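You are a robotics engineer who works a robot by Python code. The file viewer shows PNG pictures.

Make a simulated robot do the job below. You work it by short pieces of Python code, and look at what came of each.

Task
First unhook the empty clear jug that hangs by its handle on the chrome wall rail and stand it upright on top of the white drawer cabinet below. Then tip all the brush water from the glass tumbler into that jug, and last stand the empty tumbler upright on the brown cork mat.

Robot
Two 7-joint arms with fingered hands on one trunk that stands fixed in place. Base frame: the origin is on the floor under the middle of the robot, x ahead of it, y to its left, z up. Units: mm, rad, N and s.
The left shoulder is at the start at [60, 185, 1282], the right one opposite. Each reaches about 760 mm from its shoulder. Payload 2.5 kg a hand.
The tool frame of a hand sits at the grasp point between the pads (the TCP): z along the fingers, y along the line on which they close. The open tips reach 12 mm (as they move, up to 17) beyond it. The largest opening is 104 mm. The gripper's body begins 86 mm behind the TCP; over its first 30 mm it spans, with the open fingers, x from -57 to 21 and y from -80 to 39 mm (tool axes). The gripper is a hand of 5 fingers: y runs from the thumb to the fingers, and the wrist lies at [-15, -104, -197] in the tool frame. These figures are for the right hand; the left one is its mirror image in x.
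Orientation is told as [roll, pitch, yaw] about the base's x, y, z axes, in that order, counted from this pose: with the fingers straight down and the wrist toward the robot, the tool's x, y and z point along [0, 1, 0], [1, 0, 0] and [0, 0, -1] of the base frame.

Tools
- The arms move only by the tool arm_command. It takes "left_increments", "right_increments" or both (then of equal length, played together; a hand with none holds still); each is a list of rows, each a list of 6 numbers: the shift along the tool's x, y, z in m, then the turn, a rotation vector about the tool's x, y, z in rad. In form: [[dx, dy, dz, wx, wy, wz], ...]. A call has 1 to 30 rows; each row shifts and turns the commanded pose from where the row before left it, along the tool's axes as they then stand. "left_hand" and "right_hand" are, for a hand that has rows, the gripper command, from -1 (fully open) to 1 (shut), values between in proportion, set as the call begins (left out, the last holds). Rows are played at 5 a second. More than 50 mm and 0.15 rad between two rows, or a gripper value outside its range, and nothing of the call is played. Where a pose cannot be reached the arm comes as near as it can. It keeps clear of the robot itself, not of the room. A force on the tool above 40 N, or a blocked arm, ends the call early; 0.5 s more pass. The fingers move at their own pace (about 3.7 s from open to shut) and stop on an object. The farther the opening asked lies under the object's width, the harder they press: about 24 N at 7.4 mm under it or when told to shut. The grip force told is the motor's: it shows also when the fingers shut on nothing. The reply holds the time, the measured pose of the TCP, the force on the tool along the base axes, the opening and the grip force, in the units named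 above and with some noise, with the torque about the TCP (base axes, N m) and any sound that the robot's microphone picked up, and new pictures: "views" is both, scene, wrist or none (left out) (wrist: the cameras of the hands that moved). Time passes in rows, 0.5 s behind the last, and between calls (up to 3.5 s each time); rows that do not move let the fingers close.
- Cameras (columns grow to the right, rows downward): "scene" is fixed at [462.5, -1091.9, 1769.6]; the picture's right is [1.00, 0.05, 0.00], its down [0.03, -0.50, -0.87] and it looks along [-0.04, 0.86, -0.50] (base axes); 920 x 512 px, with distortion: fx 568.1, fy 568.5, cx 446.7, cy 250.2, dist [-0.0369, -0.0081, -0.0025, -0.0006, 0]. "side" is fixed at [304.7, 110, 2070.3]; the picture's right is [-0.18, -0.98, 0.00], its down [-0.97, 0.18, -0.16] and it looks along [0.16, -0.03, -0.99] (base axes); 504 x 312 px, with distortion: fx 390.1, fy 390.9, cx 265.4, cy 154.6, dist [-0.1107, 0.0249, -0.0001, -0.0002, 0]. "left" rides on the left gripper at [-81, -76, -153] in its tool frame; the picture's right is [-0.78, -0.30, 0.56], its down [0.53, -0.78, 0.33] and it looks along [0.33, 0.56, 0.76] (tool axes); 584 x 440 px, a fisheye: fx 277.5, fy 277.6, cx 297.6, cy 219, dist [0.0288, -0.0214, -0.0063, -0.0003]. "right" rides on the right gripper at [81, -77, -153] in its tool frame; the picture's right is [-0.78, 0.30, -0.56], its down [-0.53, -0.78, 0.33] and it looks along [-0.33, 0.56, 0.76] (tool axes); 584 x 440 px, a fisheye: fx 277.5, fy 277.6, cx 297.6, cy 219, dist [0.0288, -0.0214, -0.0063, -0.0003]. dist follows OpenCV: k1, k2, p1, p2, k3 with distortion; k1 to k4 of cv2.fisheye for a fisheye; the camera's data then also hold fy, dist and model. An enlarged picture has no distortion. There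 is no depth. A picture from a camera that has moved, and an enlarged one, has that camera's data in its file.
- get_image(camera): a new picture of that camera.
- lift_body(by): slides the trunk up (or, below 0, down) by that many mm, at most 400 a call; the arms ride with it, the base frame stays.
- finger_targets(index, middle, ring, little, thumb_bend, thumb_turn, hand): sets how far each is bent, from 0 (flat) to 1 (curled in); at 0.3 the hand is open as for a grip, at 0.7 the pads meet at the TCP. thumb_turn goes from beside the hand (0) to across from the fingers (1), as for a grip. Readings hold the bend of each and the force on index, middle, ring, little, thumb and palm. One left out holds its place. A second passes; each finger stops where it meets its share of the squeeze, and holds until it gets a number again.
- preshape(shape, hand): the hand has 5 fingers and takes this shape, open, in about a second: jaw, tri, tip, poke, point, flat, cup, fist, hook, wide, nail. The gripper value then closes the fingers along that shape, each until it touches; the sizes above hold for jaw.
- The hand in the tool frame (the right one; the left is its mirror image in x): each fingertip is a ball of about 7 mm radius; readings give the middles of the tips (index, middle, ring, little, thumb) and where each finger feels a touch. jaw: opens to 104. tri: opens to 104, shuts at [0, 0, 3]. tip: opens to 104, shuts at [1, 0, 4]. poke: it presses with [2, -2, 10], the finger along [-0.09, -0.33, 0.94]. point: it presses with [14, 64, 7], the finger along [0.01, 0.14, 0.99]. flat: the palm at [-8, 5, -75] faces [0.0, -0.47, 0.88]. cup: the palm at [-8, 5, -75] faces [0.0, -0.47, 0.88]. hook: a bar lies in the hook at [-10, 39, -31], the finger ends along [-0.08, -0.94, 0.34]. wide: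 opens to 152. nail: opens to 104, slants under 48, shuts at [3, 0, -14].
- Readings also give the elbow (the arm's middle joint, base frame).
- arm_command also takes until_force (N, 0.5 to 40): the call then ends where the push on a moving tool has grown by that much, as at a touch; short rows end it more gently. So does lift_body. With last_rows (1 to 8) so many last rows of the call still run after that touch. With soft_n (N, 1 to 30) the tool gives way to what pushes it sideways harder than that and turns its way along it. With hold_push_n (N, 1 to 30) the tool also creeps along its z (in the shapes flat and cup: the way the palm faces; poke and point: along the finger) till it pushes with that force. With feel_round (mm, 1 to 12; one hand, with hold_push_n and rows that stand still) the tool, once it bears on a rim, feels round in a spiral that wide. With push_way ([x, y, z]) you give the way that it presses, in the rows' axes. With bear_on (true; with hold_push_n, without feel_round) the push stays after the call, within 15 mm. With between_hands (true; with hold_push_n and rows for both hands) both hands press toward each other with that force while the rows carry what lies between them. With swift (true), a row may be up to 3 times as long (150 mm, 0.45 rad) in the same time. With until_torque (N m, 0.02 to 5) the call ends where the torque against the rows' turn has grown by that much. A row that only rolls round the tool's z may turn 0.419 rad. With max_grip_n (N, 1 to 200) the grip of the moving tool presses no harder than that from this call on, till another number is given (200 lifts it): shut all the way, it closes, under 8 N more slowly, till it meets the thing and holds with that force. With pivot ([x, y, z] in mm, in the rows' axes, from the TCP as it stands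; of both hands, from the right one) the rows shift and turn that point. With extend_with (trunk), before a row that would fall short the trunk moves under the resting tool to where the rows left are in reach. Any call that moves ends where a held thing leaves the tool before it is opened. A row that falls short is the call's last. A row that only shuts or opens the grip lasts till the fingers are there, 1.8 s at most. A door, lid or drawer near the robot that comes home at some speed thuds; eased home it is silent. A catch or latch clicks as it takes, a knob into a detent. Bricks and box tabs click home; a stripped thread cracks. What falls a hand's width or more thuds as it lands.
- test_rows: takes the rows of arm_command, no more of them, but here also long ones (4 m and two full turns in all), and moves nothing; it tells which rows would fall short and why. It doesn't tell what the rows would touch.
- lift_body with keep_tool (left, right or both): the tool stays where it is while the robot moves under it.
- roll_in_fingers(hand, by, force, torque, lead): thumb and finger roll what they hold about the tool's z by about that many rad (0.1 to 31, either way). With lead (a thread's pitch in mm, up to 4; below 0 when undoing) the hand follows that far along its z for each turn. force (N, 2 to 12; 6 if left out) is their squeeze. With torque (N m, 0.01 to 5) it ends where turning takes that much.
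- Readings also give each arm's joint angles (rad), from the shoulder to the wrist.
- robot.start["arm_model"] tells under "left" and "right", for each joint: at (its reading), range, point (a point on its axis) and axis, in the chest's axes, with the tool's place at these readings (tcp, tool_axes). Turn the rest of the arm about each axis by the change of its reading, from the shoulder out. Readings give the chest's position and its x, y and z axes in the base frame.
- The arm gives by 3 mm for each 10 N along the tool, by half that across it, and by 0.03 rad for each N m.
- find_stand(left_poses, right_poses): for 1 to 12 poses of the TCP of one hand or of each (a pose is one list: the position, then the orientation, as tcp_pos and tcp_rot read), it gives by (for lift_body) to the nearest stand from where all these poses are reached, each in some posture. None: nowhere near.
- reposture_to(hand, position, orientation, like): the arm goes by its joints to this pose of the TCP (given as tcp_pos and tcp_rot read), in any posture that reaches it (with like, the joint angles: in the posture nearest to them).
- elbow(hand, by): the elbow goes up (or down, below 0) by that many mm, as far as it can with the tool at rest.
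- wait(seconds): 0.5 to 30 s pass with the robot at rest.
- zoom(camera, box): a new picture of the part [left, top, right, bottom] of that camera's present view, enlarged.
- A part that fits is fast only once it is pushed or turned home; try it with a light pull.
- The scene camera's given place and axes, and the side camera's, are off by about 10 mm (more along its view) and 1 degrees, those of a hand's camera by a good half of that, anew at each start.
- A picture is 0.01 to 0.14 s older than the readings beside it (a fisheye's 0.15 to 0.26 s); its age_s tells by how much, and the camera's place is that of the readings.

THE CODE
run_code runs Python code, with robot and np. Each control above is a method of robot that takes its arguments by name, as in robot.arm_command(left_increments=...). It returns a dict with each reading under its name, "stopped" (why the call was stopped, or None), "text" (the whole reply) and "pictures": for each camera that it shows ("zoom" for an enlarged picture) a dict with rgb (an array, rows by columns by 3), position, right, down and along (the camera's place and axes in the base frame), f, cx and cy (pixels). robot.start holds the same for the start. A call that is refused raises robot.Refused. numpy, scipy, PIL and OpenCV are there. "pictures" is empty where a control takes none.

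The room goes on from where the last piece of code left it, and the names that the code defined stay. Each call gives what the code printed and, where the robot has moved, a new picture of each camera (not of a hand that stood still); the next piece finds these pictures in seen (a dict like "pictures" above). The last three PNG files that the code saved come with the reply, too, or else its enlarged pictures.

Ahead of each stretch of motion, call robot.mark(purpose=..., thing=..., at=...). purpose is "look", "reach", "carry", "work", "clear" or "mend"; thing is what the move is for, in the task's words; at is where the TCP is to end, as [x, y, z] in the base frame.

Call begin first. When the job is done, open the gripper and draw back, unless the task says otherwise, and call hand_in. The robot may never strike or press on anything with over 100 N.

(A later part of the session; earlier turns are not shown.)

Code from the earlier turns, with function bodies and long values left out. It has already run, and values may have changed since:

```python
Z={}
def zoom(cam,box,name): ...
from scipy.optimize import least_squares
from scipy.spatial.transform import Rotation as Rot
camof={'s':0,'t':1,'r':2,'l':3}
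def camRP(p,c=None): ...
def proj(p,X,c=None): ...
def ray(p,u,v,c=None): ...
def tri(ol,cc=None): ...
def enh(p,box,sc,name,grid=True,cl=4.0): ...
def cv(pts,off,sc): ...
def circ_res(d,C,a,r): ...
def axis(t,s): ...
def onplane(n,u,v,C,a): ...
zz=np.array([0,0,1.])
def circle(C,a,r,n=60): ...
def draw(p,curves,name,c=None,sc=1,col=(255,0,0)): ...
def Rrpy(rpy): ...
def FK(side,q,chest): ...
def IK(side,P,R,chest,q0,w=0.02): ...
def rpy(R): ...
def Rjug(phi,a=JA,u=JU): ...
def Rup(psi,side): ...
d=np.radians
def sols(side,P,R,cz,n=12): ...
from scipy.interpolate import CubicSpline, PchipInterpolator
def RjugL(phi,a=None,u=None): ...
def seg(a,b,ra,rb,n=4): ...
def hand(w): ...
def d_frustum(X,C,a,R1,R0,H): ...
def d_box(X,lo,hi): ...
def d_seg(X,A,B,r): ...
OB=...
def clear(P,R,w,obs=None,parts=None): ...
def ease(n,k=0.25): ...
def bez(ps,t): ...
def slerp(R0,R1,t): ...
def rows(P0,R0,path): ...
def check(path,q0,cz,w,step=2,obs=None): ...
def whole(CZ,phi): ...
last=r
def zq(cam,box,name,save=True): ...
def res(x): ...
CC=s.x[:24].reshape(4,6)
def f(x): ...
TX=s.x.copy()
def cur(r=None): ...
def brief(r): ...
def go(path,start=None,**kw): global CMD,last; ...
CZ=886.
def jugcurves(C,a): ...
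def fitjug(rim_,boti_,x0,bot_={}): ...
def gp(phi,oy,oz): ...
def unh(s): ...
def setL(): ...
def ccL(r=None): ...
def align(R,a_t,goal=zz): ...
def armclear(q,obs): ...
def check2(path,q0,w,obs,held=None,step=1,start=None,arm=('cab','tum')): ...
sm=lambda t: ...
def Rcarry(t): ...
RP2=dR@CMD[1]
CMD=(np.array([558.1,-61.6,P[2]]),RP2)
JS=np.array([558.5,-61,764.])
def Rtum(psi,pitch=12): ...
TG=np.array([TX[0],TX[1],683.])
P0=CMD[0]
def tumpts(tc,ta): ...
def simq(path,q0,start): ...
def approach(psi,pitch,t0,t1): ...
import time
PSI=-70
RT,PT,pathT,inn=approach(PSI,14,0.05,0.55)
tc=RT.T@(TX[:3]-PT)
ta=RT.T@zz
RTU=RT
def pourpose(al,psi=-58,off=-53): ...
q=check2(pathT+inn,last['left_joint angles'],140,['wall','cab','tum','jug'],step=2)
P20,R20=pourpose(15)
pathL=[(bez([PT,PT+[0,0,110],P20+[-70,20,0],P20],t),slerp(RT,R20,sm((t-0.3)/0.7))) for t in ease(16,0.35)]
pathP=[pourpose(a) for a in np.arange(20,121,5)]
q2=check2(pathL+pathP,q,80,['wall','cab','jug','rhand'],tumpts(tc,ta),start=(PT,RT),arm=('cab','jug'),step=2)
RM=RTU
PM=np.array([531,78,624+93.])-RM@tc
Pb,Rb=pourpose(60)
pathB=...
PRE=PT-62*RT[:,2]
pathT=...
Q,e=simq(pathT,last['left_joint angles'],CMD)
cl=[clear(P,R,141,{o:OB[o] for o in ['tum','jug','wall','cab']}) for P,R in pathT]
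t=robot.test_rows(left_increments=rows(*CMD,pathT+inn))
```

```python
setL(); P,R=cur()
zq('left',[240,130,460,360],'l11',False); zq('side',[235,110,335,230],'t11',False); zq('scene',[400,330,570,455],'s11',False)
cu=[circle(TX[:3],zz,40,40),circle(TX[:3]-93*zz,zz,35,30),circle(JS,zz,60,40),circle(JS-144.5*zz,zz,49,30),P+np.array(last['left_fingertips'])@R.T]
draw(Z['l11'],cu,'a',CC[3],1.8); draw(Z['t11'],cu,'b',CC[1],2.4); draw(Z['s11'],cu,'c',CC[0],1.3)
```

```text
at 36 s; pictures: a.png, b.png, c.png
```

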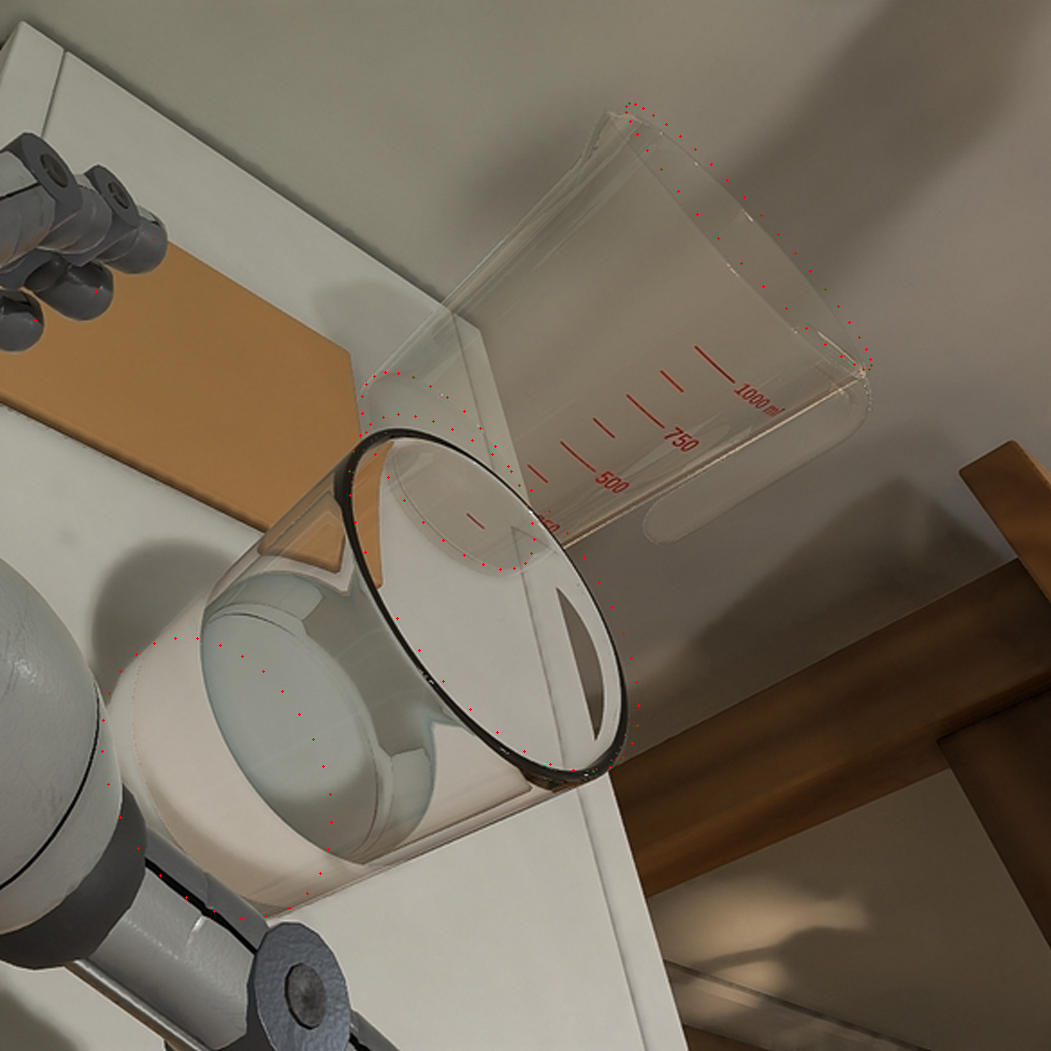

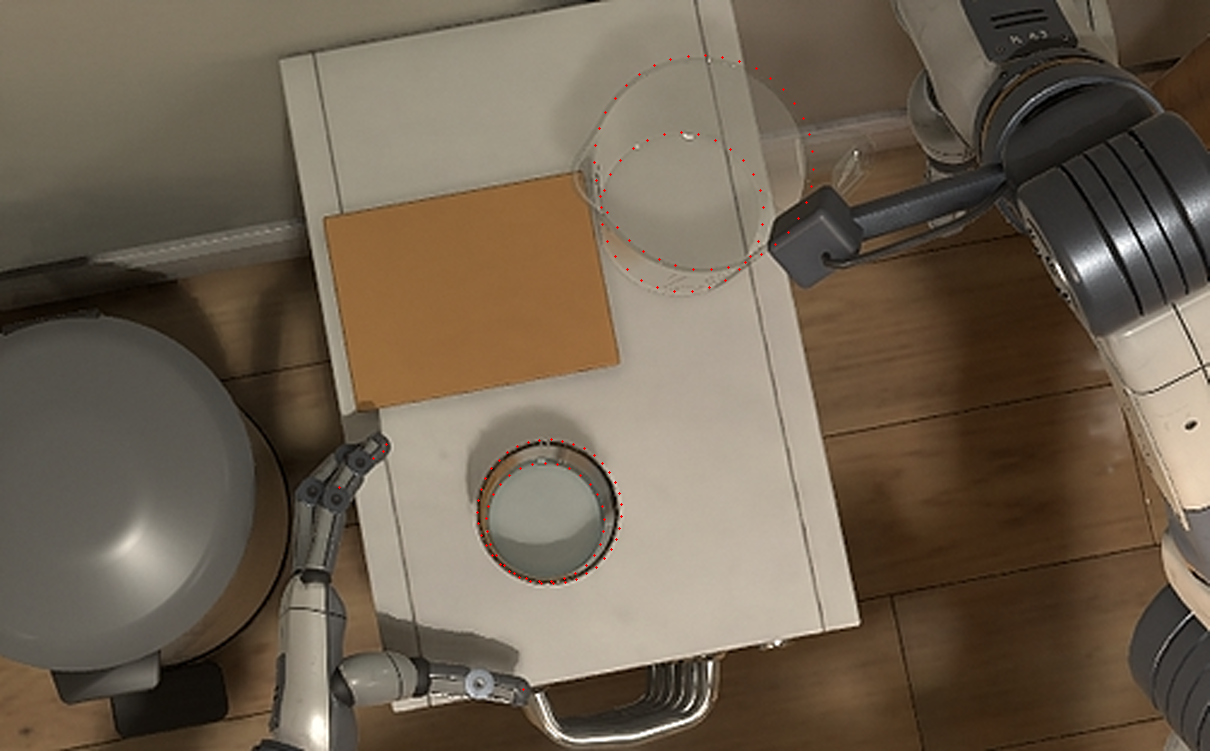

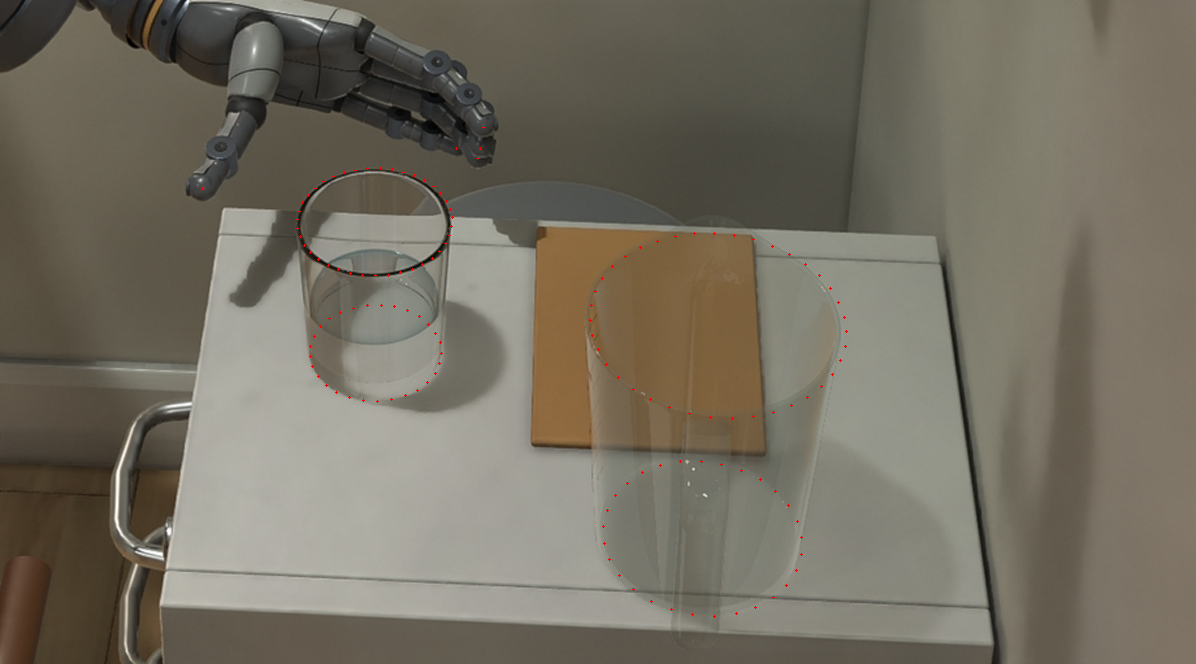

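```python
JS=np.array([557,-59.7,763.]); TX[:3]=[389.2,56.3,711.7]
CMD=(CMD[0]+[0.4,-1.5,1.0],CMD[1])
TG=np.array([TX[0],TX[1],682.]); PT=TG-RT@np.array([0,-1.0,-6])
inn=[(CMD[0]*(1-t)+PT*t,RT) for t in ease(7,0.4)]
robot.mark(purpose="reach",thing="glass tumbler",at=[float(v) for v in PT])
go(inn,CMD,left_hand=-0.35)
if last['stopped'] is None and max(last['left_finger forces'])<0.6 and np.linalg.norm(cur()[0]-PT)<3.5:
    go([CMD]*4,CMD,left_hand=1,max_grip_n=16)
setL(); P,R=cur()
zq('left',[200,130,440,380],'l12',False); zq('side',[235,150,315,230],'t12',False); zq('scene',[395,335,495,415],'s12',False)
cu=[circle(TX[:3],zz,40,40),circle(TX[:3]-93*zz,zz,35,30)]
draw(Z['l12'],cu,'a',CC[3],1.5); draw(Z['t12'],cu,'b',CC[1],2); draw(Z['s12'],cu,'c',CC[0],1)
```

```text
stopped: None
time_s: 37.8
left_tcp_pos: [392.1, 52.5, 680.8]
left_tcp_rot: [-1.326, 0.002, 0.35]
left_contact_force: [0.9, -0.9, 1.1]
left_moment: [-0.01, 0.0, -0.01]
left_width: 94.8
left_finger_force: 0.0
left_shape: wide
left_bend: [0.31, 0.3, 0.3, 0.31, 0.36, 0.97]
left_finger forces: [0.1, 0.1, 0.0, 0.0, 0.0, 0.0]
left_fingertips: [[-5.7, 55.6, 3.8], [10.5, 58.7, 3.5], [26.5, 57.6, 0.4], [43.4, 56.9, -19.2], [0.5, -57.9, -0.1]]
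left_joint angles: [-0.239, 0.784, -0.379, 2.349, 0.054, -0.396, 1.963]
left_elbow: [30.4, 368.9, 691.0]
left joints allow a turn about the tool's z of: [6.283, -2.094]
chest position: [0.6, -0.5, 887.2]
err [-0.   1.3  0.3] [-0.     0.002  0.001]
stopped: None
time_s: 40.5
left_tcp_pos: [392.4, 52.9, 680.6]
left_tcp_rot: [-1.326, 0.001, 0.352]
left_contact_force: [0.3, -1.3, -0.2]
left_mean force: [-0.05, 0.12, -0.05]
left_moment: [0.0, -0.09, -0.04]
left_width: 74.5
left_finger_force: 16.0
left_shape: wide
left_bend: [0.37, 0.42, 0.43, 0.3, 0.45, 0.99]
left_finger forces: [4.6, 8.5, 1.7, 0.0, 14.0, 0.0]
left_fingertips: [[-6.9, 46.4, 5.6], [11.0, 44.2, 3.7], [28.6, 42.8, 0.3], [42.7, 57.8, -21.9], [0.2, -40.2, 2.5]]
left_touch: [[-7.8, 39.5, -15.8], [11.5, 38.8, 4.1], [27.2, 37.2, 0.5], -, [-0.2, -34.9, 1.8]]
left_joint angles: [-0.241, 0.784, -0.377, 2.349, 0.054, -0.394, 1.962]
left_elbow: [30.4, 368.9, 691.0]
left joints allow a turn about the tool's z of: [6.283, -2.094]
chest position: [0.6, -0.5, 887.2]
err [0.3 1.7 0.1] [0.    0.001 0.003]
at 41 s; pictures: scene, left, side, a.png, b.png, c.png
```

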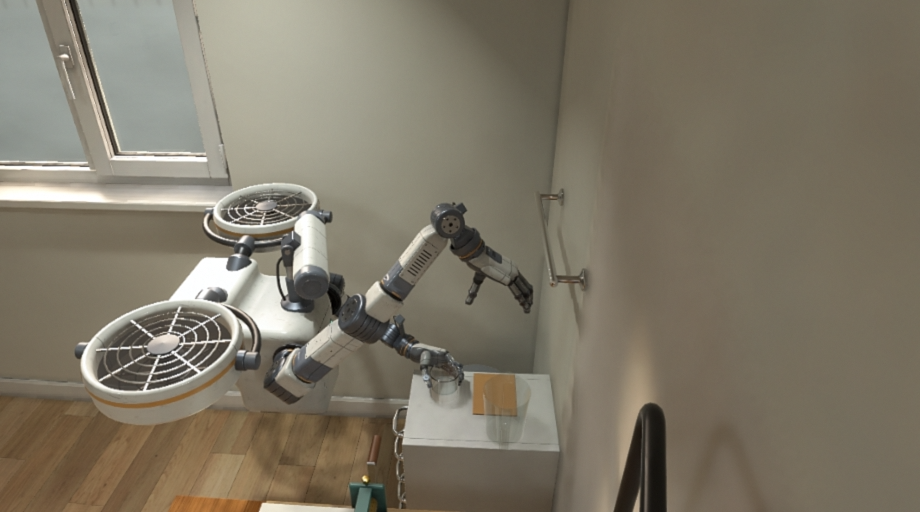

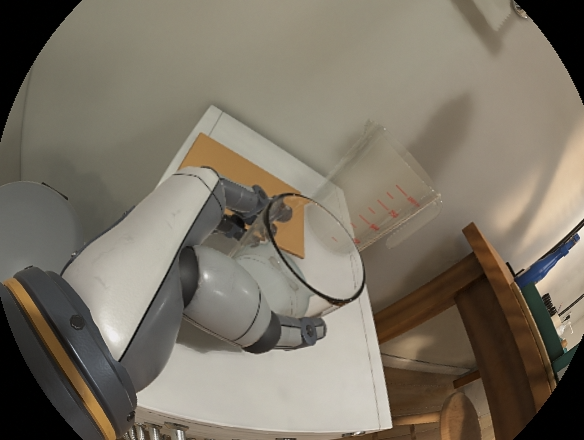

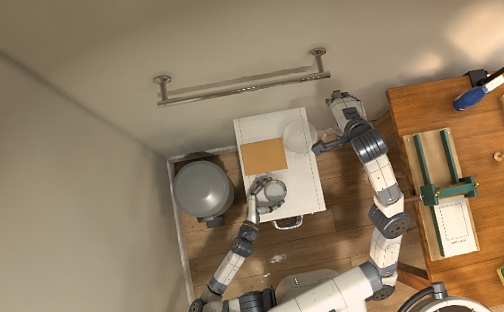

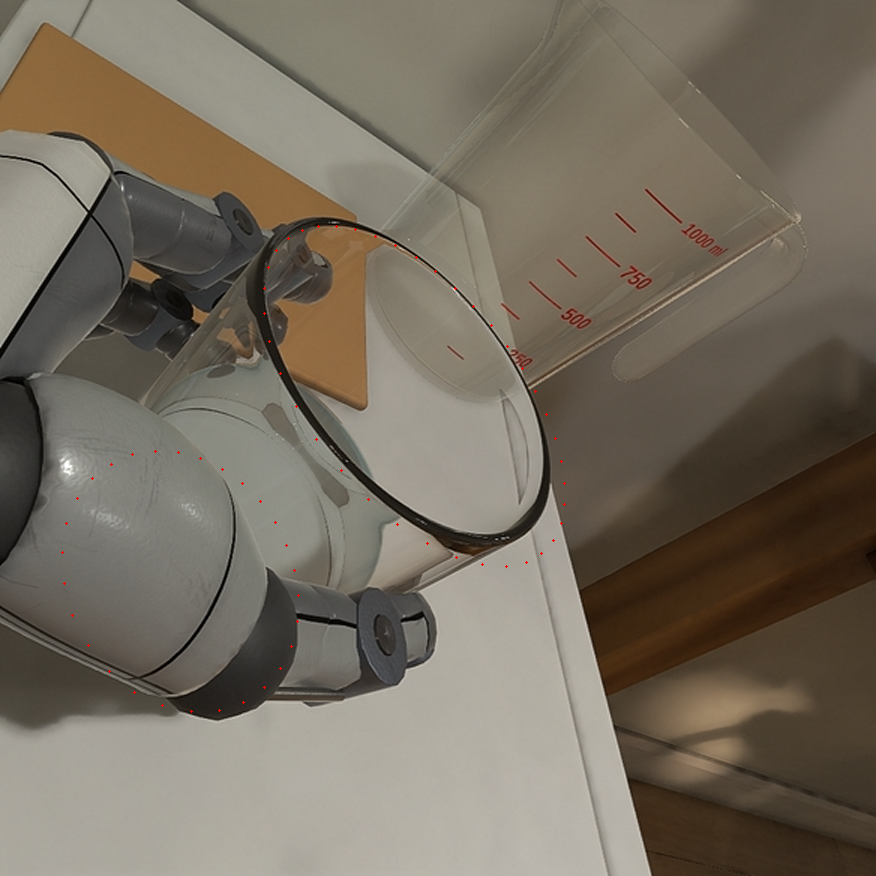

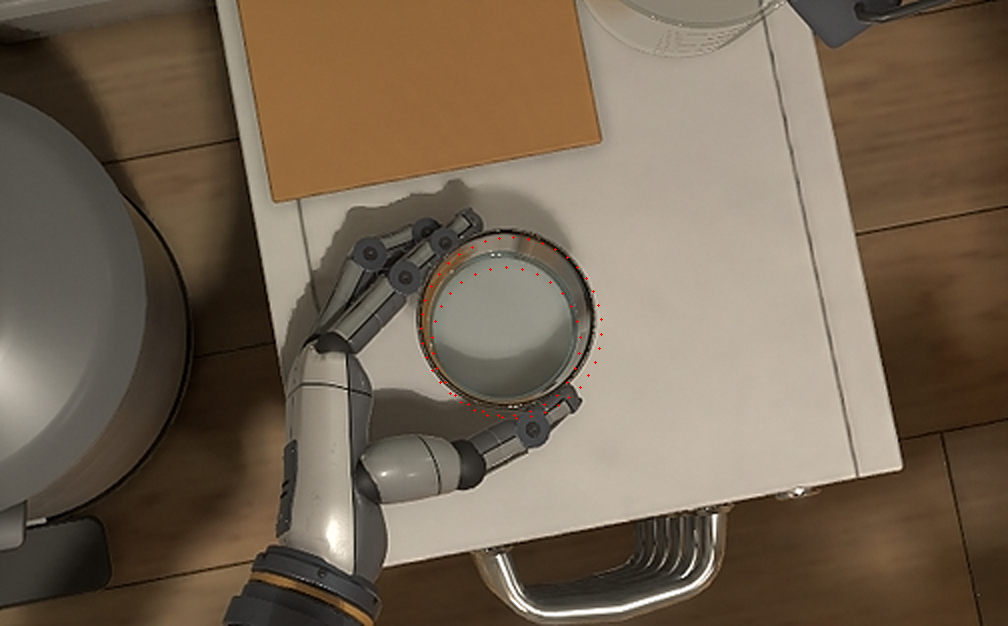

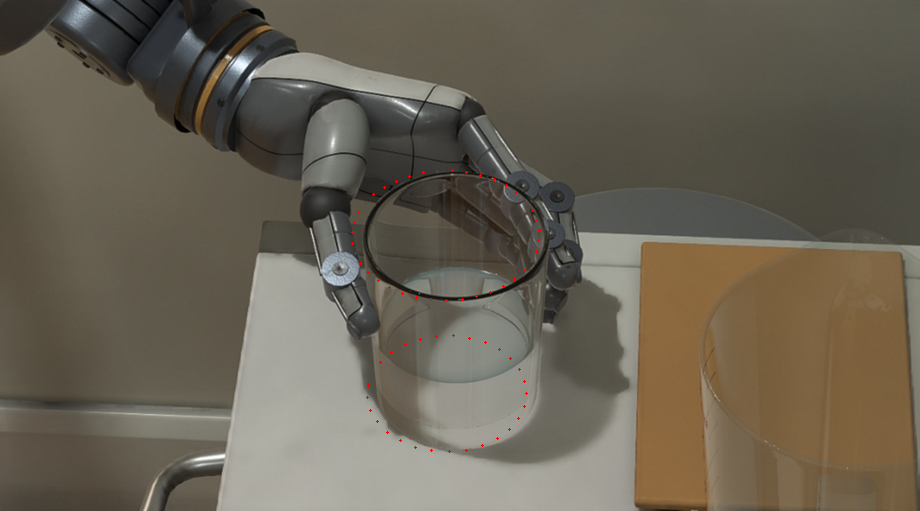

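```python
P,R=cur()
CMD=(CMD[0]+[0.2,0.8,0.1],CMD[1])
TXn=np.array([393.7,57.3,711.7]); tc=R.T@(TXn-P); ta=R.T@zz; RTU=RT
P25,R25=pourpose(25)
Pg=CMD[0]
pathL=[(bez([Pg,Pg+[0,0,125],P25+[-75,30,8],P25],t),slerp(RT,R25,sm((t-0.3)/0.7))) for t in ease(18,0.35)]
pathP=[pourpose(a) for a in np.arange(30,121,10)]
OB['jug']=lambda X:np.minimum(d_frustum(X,JS,zz,60,49,144.5),d_seg(X,JS+[6,62,-10],JS+[4,39,-134],10))
q2=check2(pathL+pathP,last['left_joint angles'],78,['wall','cab','jug','rhand'],tumpts(tc,ta),arm=('cab',),step=1)
t=robot.test_rows(left_increments=rows(*CMD,pathL+pathP)); print(t['text'])
assert t['text'].startswith('every') and min(OB['jug'](P+tumpts(tc,ta)@R.T).min() for P,R in pathL)>10
robot.mark(purpose="carry",thing="glass tumbler",at=[float(v) for v in P25])
go(pathL,CMD,max_grip_n=22)
def views(tag):
    setL(); P,R=cur()
    zq('left',[200,130,460,420],'l'+tag,False); zq('right',[90,185,220,315],'r'+tag,False); zq('scene',[450,320,570,450],'s'+tag,False)
    cu=[circle(P+R@tc,R@ta,40,24),circle(JS,zz,60,30)]
    draw(Z['l'+tag],cu,'a',CC[3],1.5); draw(Z['r'+tag],cu,'b',CC[2],1.5); draw(Z['s'+tag],cu,'c',CC[0],1.3)
views('13')
```

```text
0 [392.  52. 684.] [-0.23  0.79 -0.38  2.36  0.07 -0.41  1.97] dq 0.02 0.0 [ 34. 372. 692.] {'cab': (19, 'fingers')} held {'cab': 2} arm {'cab': 76}
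1 [393.  52. 694.] [-0.21  0.81 -0.37  2.39  0.08 -0.45  1.97] dq 0.03 0.0 [ 38. 375. 695.] {'cab': (29, 'fingers')} held {'cab': 11} arm {'cab': 83}
2 [395.  52. 709.] [-0.17  0.83 -0.37  2.43  0.12 -0.5   1.98] dq 0.05 0.0 [ 46. 380. 698.] {'cab': (44, 'fingers')} held {'cab': 26} arm {'cab': 95}
3 [399.  52. 727.] [-0.11  0.86 -0.36  2.46  0.17 -0.56  2.  ] dq 0.06 0.0 [ 59. 384. 703.] {} held {'cab': 44} arm {'cab': 109}
4 [406.  52. 746.] [-0.02  0.88 -0.37  2.48  0.24 -0.63  2.01] dq 0.09 0.0 [ 76. 388. 708.] {} held {} arm {'cab': 123}
5 [417.  52. 764.] [ 0.1   0.89 -0.38  2.47  0.32 -0.68  2.01] dq 0.11 0.0 [ 95. 390. 712.] {} held {} arm {'cab': 137}
6 [431.  52. 779.] [ 0.21  0.88 -0.41  2.45  0.39 -0.74  2.  ] dq 0.12 0.0 [115. 389. 716.] {} held {} arm {'cab': 148}
7 [446.  51. 792.] [ 0.33  0.86 -0.44  2.41  0.42 -0.81  1.97] dq 0.12 0.0 [136. 384. 719.] {} held {} arm {'cab': 155}
8 [464.  50. 803.] [ 0.44  0.82 -0.48  2.37  0.42 -0.88  1.94] dq 0.11 0.0 [157. 376. 720.] {} held {'jug': 51} arm {'cab': 158}
9 [482.  48. 812.] [ 0.54  0.77 -0.53  2.32  0.4  -0.94  1.9 ] dq 0.1 0.0 [178. 366. 722.] {} held {'jug': 42} arm {'cab': 157}
10 [501.  46. 819.] [ 0.62  0.72 -0.57  2.27  0.36 -1.    1.85] dq 0.09 0.0 [197. 354. 725.] {} held {'jug': 34} arm {'cab': 154}
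11 [521.  43. 823.] [ 0.7   0.66 -0.62  2.2   0.31 -1.04  1.81] dq 0.07 0.0 [214. 342. 728.] {} held {'jug': 26} arm {'cab': 149}
12 [540.  40. 826.] [ 0.76  0.61 -0.66  2.13  0.26 -1.06  1.77] dq 0.07 0.0 [228. 330. 732.] {'jug': (52, 'thumb')} held {'jug': 19} arm {'cab': 143}
13 [558.  36. 827.] [ 0.8   0.57 -0.69  2.06  0.22 -1.06  1.74] dq 0.07 0.0 [240. 320. 735.] {'jug': (45, 'thumb')} held {'jug': 17} arm {'cab': 139}
14 [572.  32. 827.] [ 0.84  0.53 -0.71  2.    0.19 -1.05  1.73] dq 0.06 0.0 [248. 311. 737.] {'jug': (42, 'thumb')} held {'jug': 17} arm {'cab': 134}
15 [583.  28. 827.] [ 0.86  0.51 -0.72  1.95  0.17 -1.03  1.71] dq 0.05 0.0 [253. 304. 739.] {'jug': (40, 'thumb')} held {'jug': 18} arm {'cab': 131}
16 [589.  26. 826.] [ 0.87  0.49 -0.73  1.92  0.17 -1.02  1.71] dq 0.03 0.0 [256. 301. 740.] {'jug': (39, 'thumb')} held {'jug': 20} arm {'cab': 130}
17 [591.  25. 826.] [ 0.87  0.49 -0.73  1.91  0.17 -1.01  1.71] dq 0.01 0.0 [257. 299. 740.] {'jug': (39, 'thumb')} held {'jug': 20} arm {'cab': 129}
18 [589.  20. 825.] [ 0.89  0.48 -0.77  1.91  0.13 -1.04  1.67] dq 0.04 0.0 [261. 297. 743.] {'jug': (35, 'thumb')} held {'jug': 19} arm {'cab': 129}
19 [586.  11. 824.] [ 0.94  0.47 -0.84  1.92  0.05 -1.08  1.59] dq 0.08 0.0 [267. 293. 750.] {'jug': (28, 'thumb')} held {'jug': 18} arm {'cab': 130}
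20 [583.   4. 823.] [ 0.98  0.46 -0.92  1.93 -0.01 -1.12  1.5 ] dq 0.09 0.0 [274. 290. 757.] {'jug': (22, 'thumb')} held {'jug': 19} arm {'cab': 132}
21 [581.  -1. 822.] [ 1.02  0.45 -0.99  1.93 -0.07 -1.15  1.41] dq 0.09 0.0 [279. 287. 764.] {'jug': (18, 'thumb')} held {'jug': 20} arm {'cab': 135}
22 [579.  -6. 823.] [ 1.06  0.44 -1.06  1.93 -0.12 -1.18  1.31] dq 0.1 0.0 [285. 283. 772.] {'jug': (16, 'thumb')} held {'jug': 23} arm {'cab': 138}
23 [577. -11. 825.] [ 1.11  0.42 -1.13  1.92 -0.17 -1.21  1.21] dq 0.1 0.0 [291. 278. 781.] {'jug': (17, 'thumb')} held {'jug': 27} arm {'cab': 142}
24 [574. -18. 829.] [ 1.16  0.4  -1.2   1.92 -0.21 -1.24  1.11] dq 0.1 0.0 [298. 272. 790.] {'jug': (19, 'thumb')} held {'jug': 30} arm {'cab': 146}
25 [571. -26. 832.] [ 1.21  0.37 -1.27  1.91 -0.25 -1.27  1.  ] dq 0.11 0.0 [303. 265. 799.] {'jug': (23, 'thumb')} held {'jug': 28} arm {'cab': 150}
26 [568. -34. 834.] [ 1.25  0.34 -1.34  1.89 -0.28 -1.29  0.9 ] dq 0.11 0.0 [309. 257. 808.] {'jug': (28, 'thumb')} held {'jug': 27} arm {'cab': 153}
27 [565. -43. 836.] [ 1.29  0.31 -1.41  1.88 -0.31 -1.31  0.79] dq 0.11 0.0 [313. 249. 816.] {'jug': (32, 'thumb')} held {'jug': 26} arm {'cab': 157}
every row is in reach
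left fingertips at the last pose, as now bent (base frame): [[589.0, -74.0, 862.0], [588.0, -59.0, 871.0], [585.0, -46.0, 882.0], [574.0, -47.0, 910.0], [551.0, -19.0, 806.0]]
stopped: None
time_s: 44.6
left_tcp_pos: [589.0, 26.0, 824.8]
left_tcp_rot: [-1.059, -0.343, 0.513]
left_contact_force: [0.3, -0.4, -3.1]
left_moment: [-0.04, -0.01, 0.02]
left_width: 69.0
left_finger_force: 22.6
left_shape: wide
left_bend: [0.39, 0.42, 0.43, 0.3, 0.49, 0.99]
left_finger forces: [6.9, 10.3, 2.6, 0.0, 20.7, 0.0]
left_fingertips: [[-5.2, 46.4, 6.0], [11.3, 43.6, 4.4], [28.5, 42.5, 0.3], [42.7, 57.8, -21.9], [0.2, -40.2, 2.5]]
left_touch: [[-6.4, 38.9, -16.4], [10.2, 39.6, 4.3], [27.7, 37.0, 1.3], -, [0.1, -35.8, 2.9]]
left_joint angles: [0.862, 0.487, -0.728, 1.911, 0.162, -1.011, 1.71]
left_elbow: [256.1, 300.5, 738.7]
left joints allow a turn about the tool's z of: [6.109, -2.269]
chest position: [0.8, -0.5, 887.6]
err [-2.   0.9 -1.5] [-0.006 -0.002  0.   ]
at 45 s; pictures: scene, left, side, a.png, b.png, c.png
```

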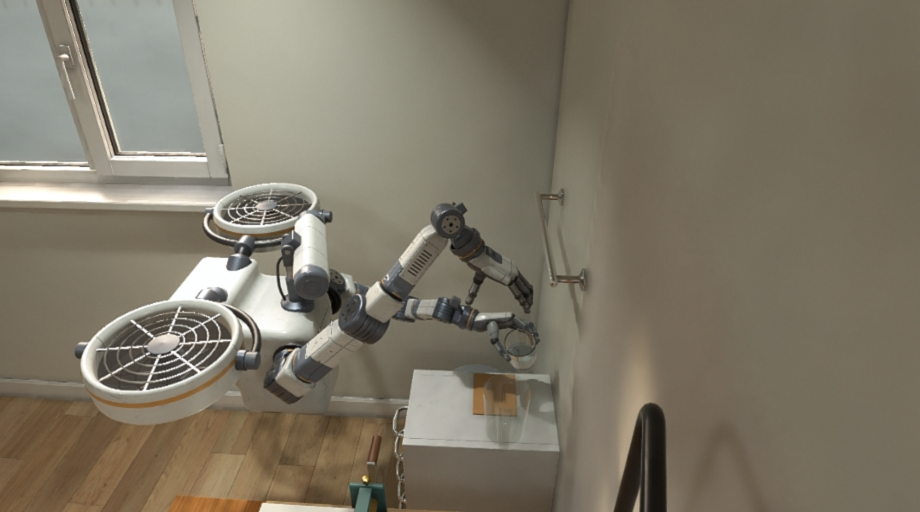

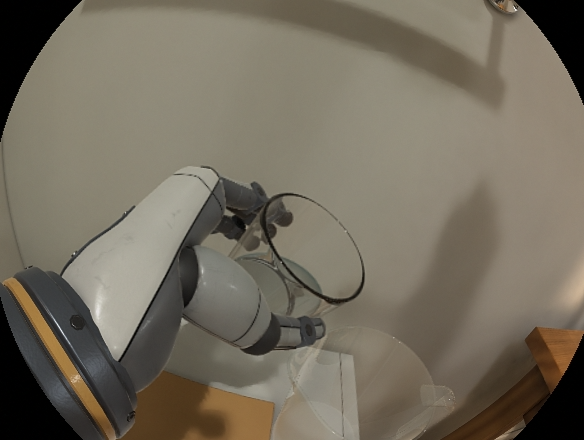

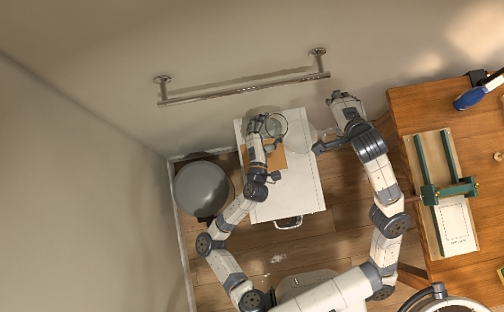

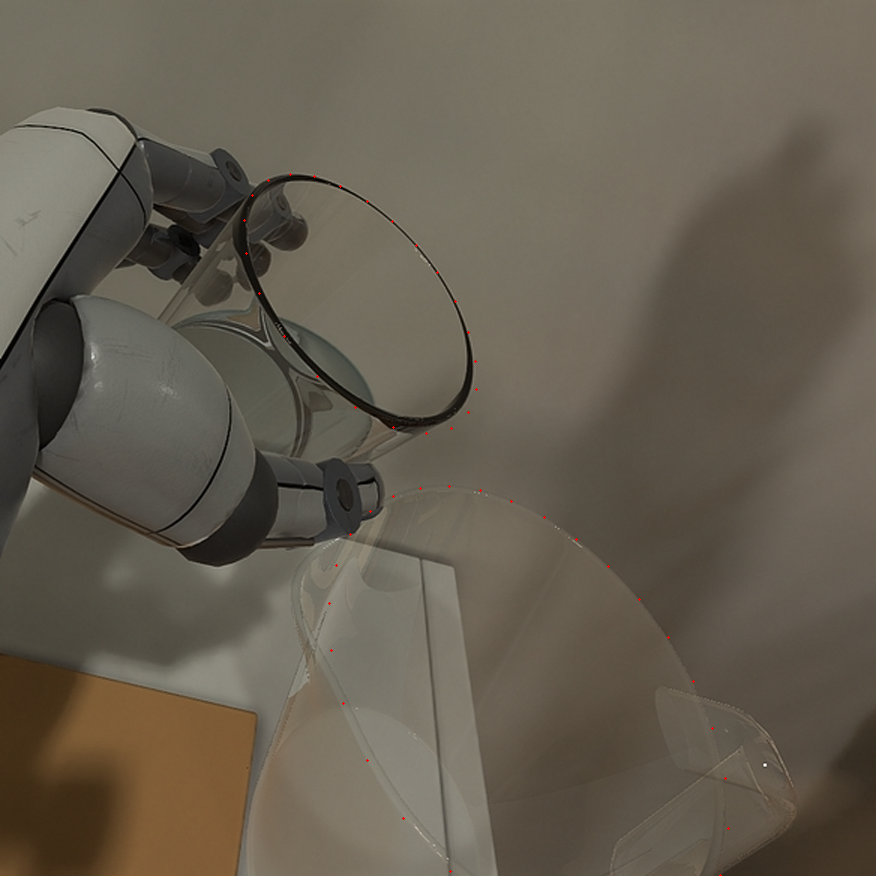

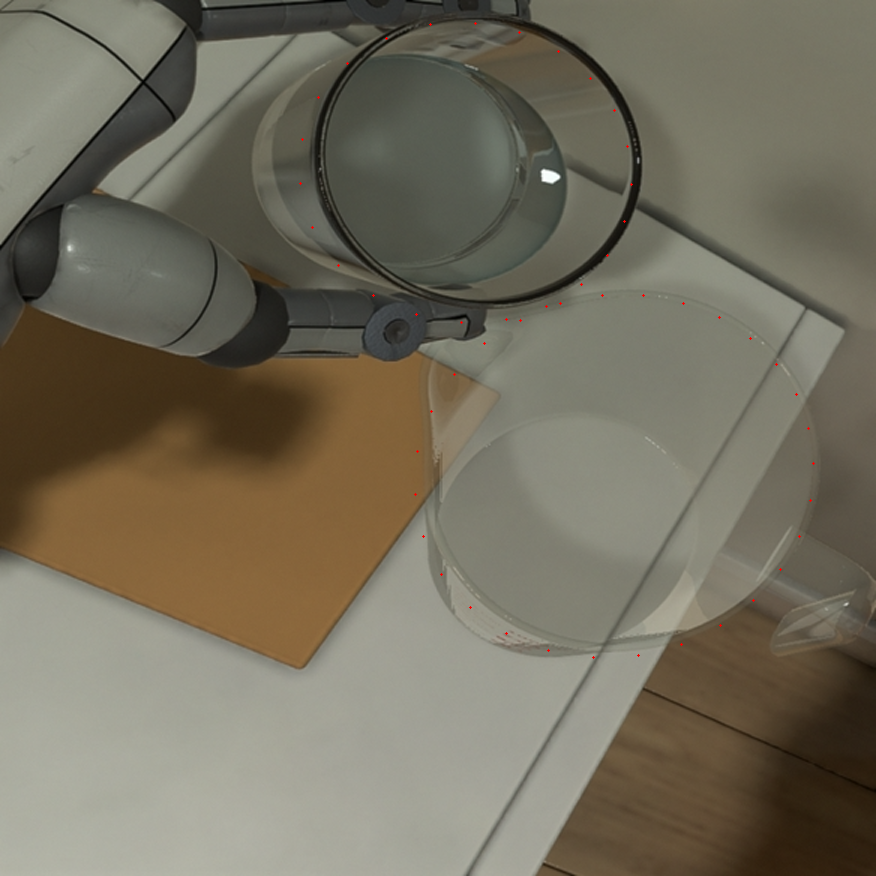

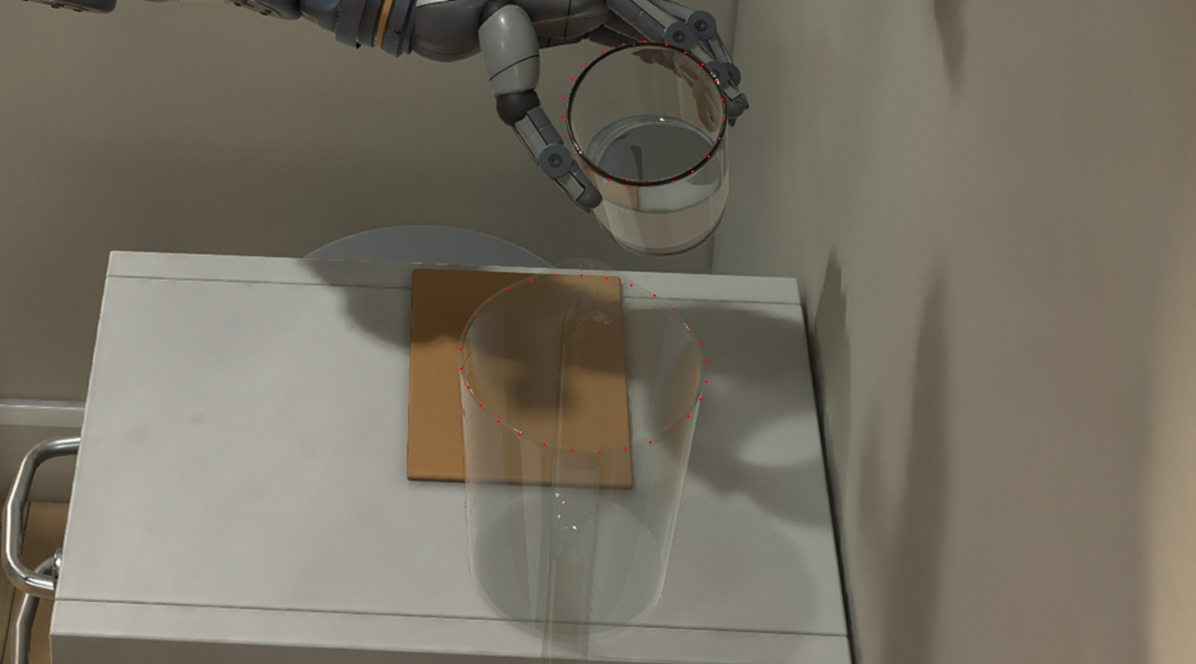

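```python
tc=tc+np.array([0,1.5,0])
w=np.r_[1.5,3,4,4.5,4.5,4,3.5,[3.0]*15,3.5,4,4.5,4.5,4,3,1.5]
als=25+np.cumsum(w); print(len(als),als)
pathP=[pourpose(a) for a in als]
t=robot.test_rows(left_increments=rows(*CMD,pathP)); print(t['text']); assert t['text'].startswith('every')
robot.mark(purpose="work",thing="brush water from the glass tumbler into the jug",at=[float(v) for v in pathP[-1][0]])
go(pathP,CMD)
last=robot.wait(seconds=1.5); brief(last)
views('14')
```

```text
29 [ 26.5  29.5  33.5  38.   42.5  46.5  50.   53.   56.   59.   62.   65.   68.   71.   74.   77.   80.   83.   86.   89.   92.   95.   98.5 102.5 107.  111.5 115.5 118.5 120. ]
every row is in reach
left fingertips at the last pose, as now bent (base frame): [[589.0, -72.0, 861.0], [587.0, -58.0, 869.0], [585.0, -44.0, 880.0], [574.0, -46.0, 909.0], [550.0, -18.0, 805.0]]
stopped: None
time_s: 50.7
left_tcp_pos: [565.8, -41.5, 835.3]
left_tcp_rot: [1.01, -0.765, -0.949]
left_contact_force: [0.1, 0.4, -2.6]
left_moment: [-0.07, 0.02, -0.04]
left_width: 68.5
left_finger_force: 22.2
left_shape: wide
left_bend: [0.39, 0.42, 0.44, 0.3, 0.49, 0.98]
left_finger forces: [9.7, 9.0, 1.8, 0.0, 22.3, 0.1]
left_fingertips: [[-5.2, 44.7, 5.9], [11.8, 42.7, 4.6], [27.4, 41.1, 1.6], [42.7, 57.8, -21.9], [-1.9, -40.2, 2.6]]
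left_touch: [[-6.5, 38.8, -15.4], [10.2, 38.0, 5.5], [27.5, 36.4, 0.7], -, [-2.3, -36.7, 1.7]]
left_joint angles: [1.29, 0.318, -1.422, 1.876, -0.321, -1.311, 0.799]
left_elbow: [312.5, 251.4, 816.1]
left joints allow a turn about the tool's z of: [2.967, -1.571]
chest position: [0.7, -0.5, 887.4]
err [1.7 0.9 0.8] [-0.001 -0.001  0.004]
stopped: None
time_s: 52.3
left_tcp_pos: [565.9, -41.3, 835.3]
left_tcp_rot: [1.01, -0.767, -0.947]
left_contact_force: [0.4, 0.0, -3.4]
left_mean force: [0.0, -0.06, -2.65]
left_moment: [-0.07, 0.02, -0.01]
left_width: 66.9
left_finger_force: 21.6
left_shape: wide
left_bend: [0.41, 0.42, 0.44, 0.3, 0.49, 0.98]
left_finger forces: [8.4, 10.0, 2.3, 0.0, 22.2, 0.1]
left_fingertips: [[-5.5, 44.1, 5.0], [10.2, 42.7, 3.7], [27.8, 41.5, 0.1], [42.7, 57.8, -21.9], [-1.9, -40.2, 2.6]]
left_touch: [[-6.4, 39.6, 0.5], [10.4, 38.8, 5.6], [26.9, 36.1, 0.8], -, [-1.5, -35.7, 0.4]]
left_joint angles: [1.288, 0.318, -1.421, 1.876, -0.319, -1.311, 0.801]
left_elbow: [315.2, 251.3, 816.1]
chest position: [0.7, -0.5, 887.4]
at 52 s; pictures: scene, left, side, a.png, b.png, c.png
```

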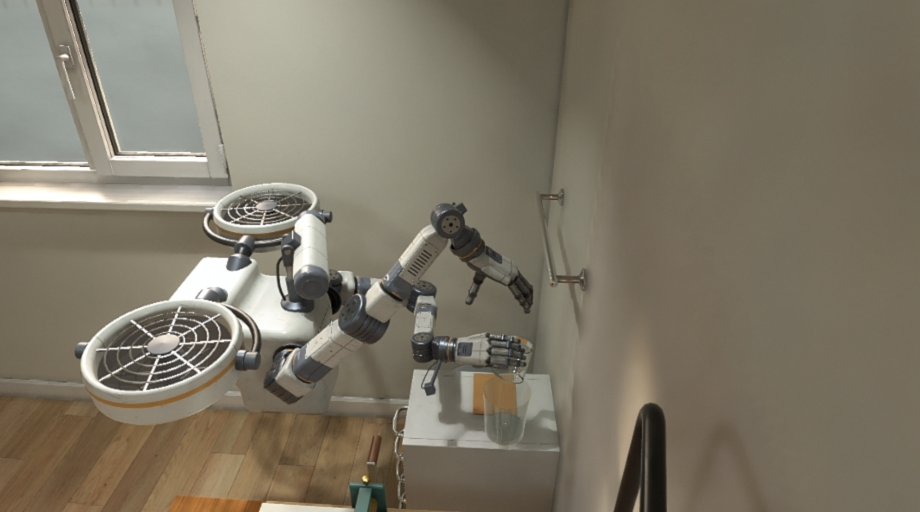

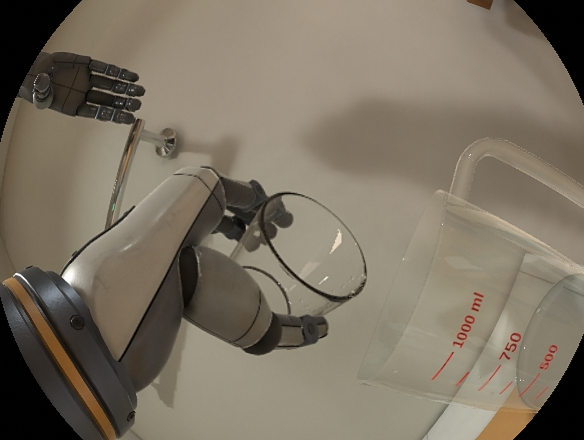

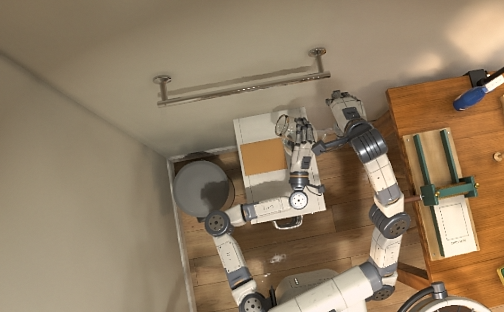

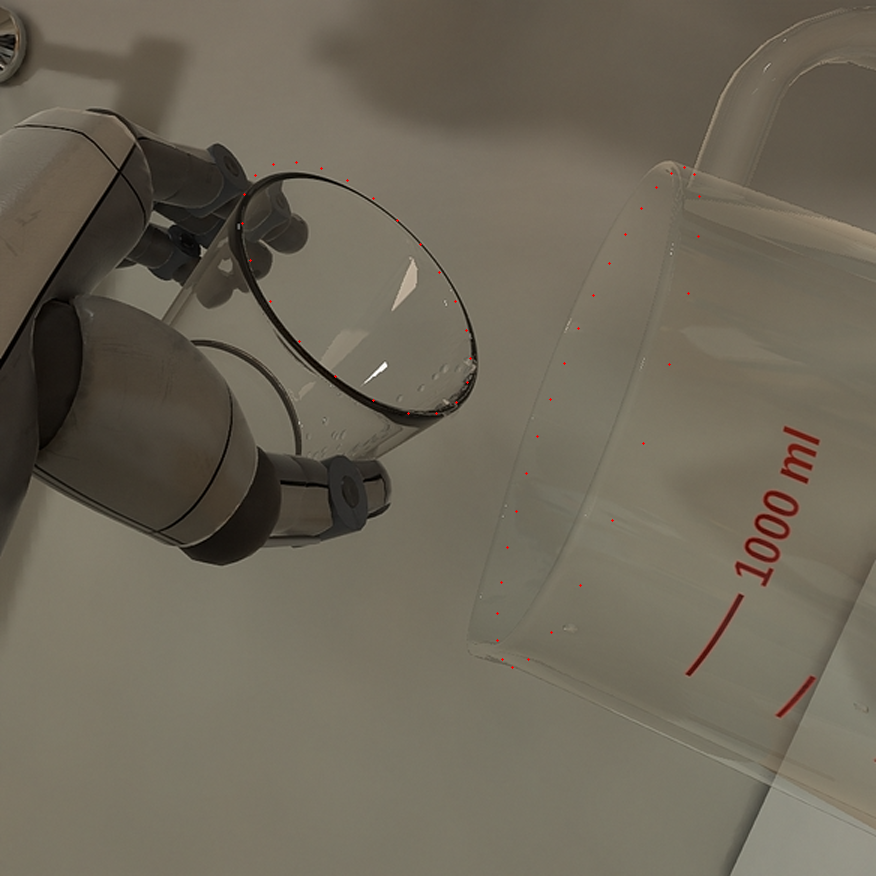

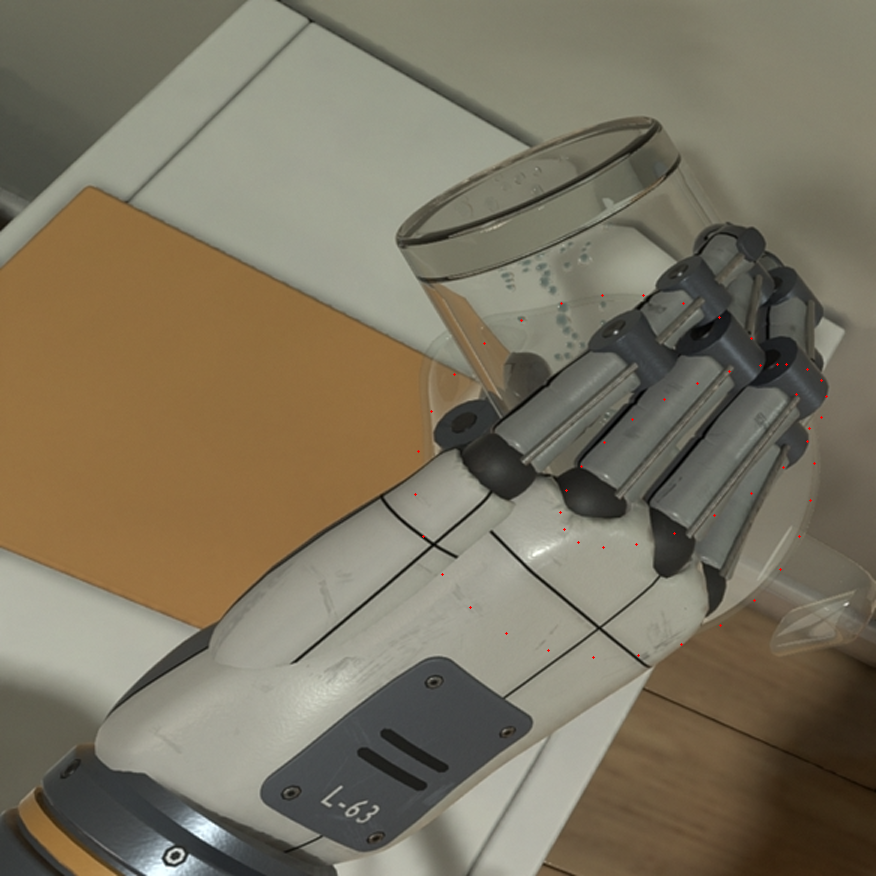

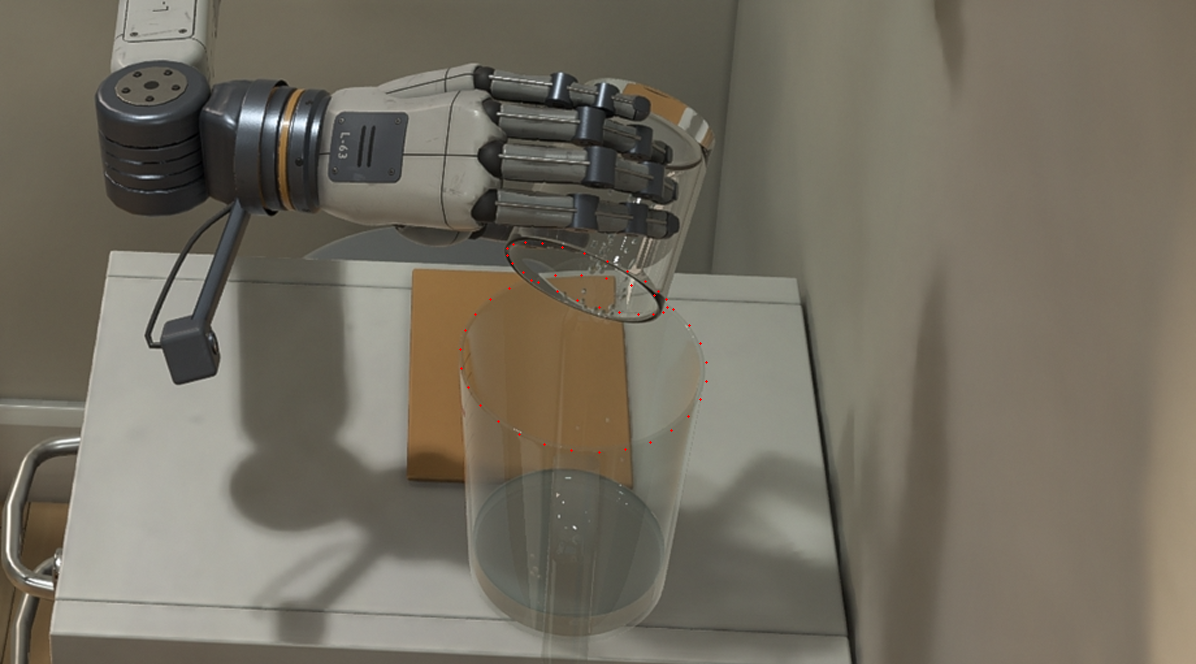

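```python
P,R=cur()
def fittum(rim_,bot_,tc,ta,P,R):
    def f(x):
        a=R@(Rot.from_rotvec([0,x[3],x[4]]).apply(ta)); C=P+R@x[:3]
        out=[]
        for dct,CCn,rr in ((rim_,C,39.6),(bot_,C-91.5*a,35)):
            for n,pts in dct.items():
                q=proj(Z[n],circle(CCn,a,rr,1500),CC[camof[n[0]]])
                dist=np.linalg.norm(CCn-Z[n]['position']); 
                s_=np.linalg.norm(q.max(0)-q.min(0))/(2*rr*1.2)
                for p_ in pts: out.append(np.linalg.norm(q-p_,axis=1).min()/s_)
        return np.array(out)
    s=least_squares(f,np.r_[tc,0,0],diff_step=None,x_scale=[1,1,1,0.02,0.02]); print(s.x,np.sqrt(np.mean(s.fun**2)))
    return s.x[:3],Rot.from_rotvec([0,s.x[3],s.x[4]]).apply(ta)
rimL={'l14':cv([(229,230),(245,188),(290,172),(350,183),(420,240),(465,310),(479,370),(465,405),(420,423),(350,398),(280,335)],(0,0),1.5)}
rimS={'s14':cv([(504,250),(525,237),(590,253),(645,282),(664,308),(640,323),(570,306),(520,277)],(0,0),1.3)}
botR={'r14':cv([(396,240),(645,116),(520,152),(450,187),(590,127),(540,201)],(0,0),1.5),'s14':cv([(610,79),(670,97),(714,140)],(0,0),1.3)}
print(tc,ta)
print(fittum(rimL,{},tc,ta,P,R))
tc2,ta2=fittum({**rimL,**rimS},botR,tc,ta,P,R); print(tc2,ta2)
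```

```text
[-29.283   4.206 -11.11 ] [-0.97  -0.001 -0.242]
[-30.14    0.504 -15.24   -0.06   -0.031] 0.468940356228969
(array([-30.14 ,   0.504, -15.24 ]), array([-0.954,  0.028, -0.3  ]))
[-29.393   1.692 -11.905  -0.081  -0.034] 1.0778978328879707
[-29.393   1.692 -11.905] [-0.947  0.031 -0.32 ]
at 52 s; pictures: none, as the robot has not moved
```

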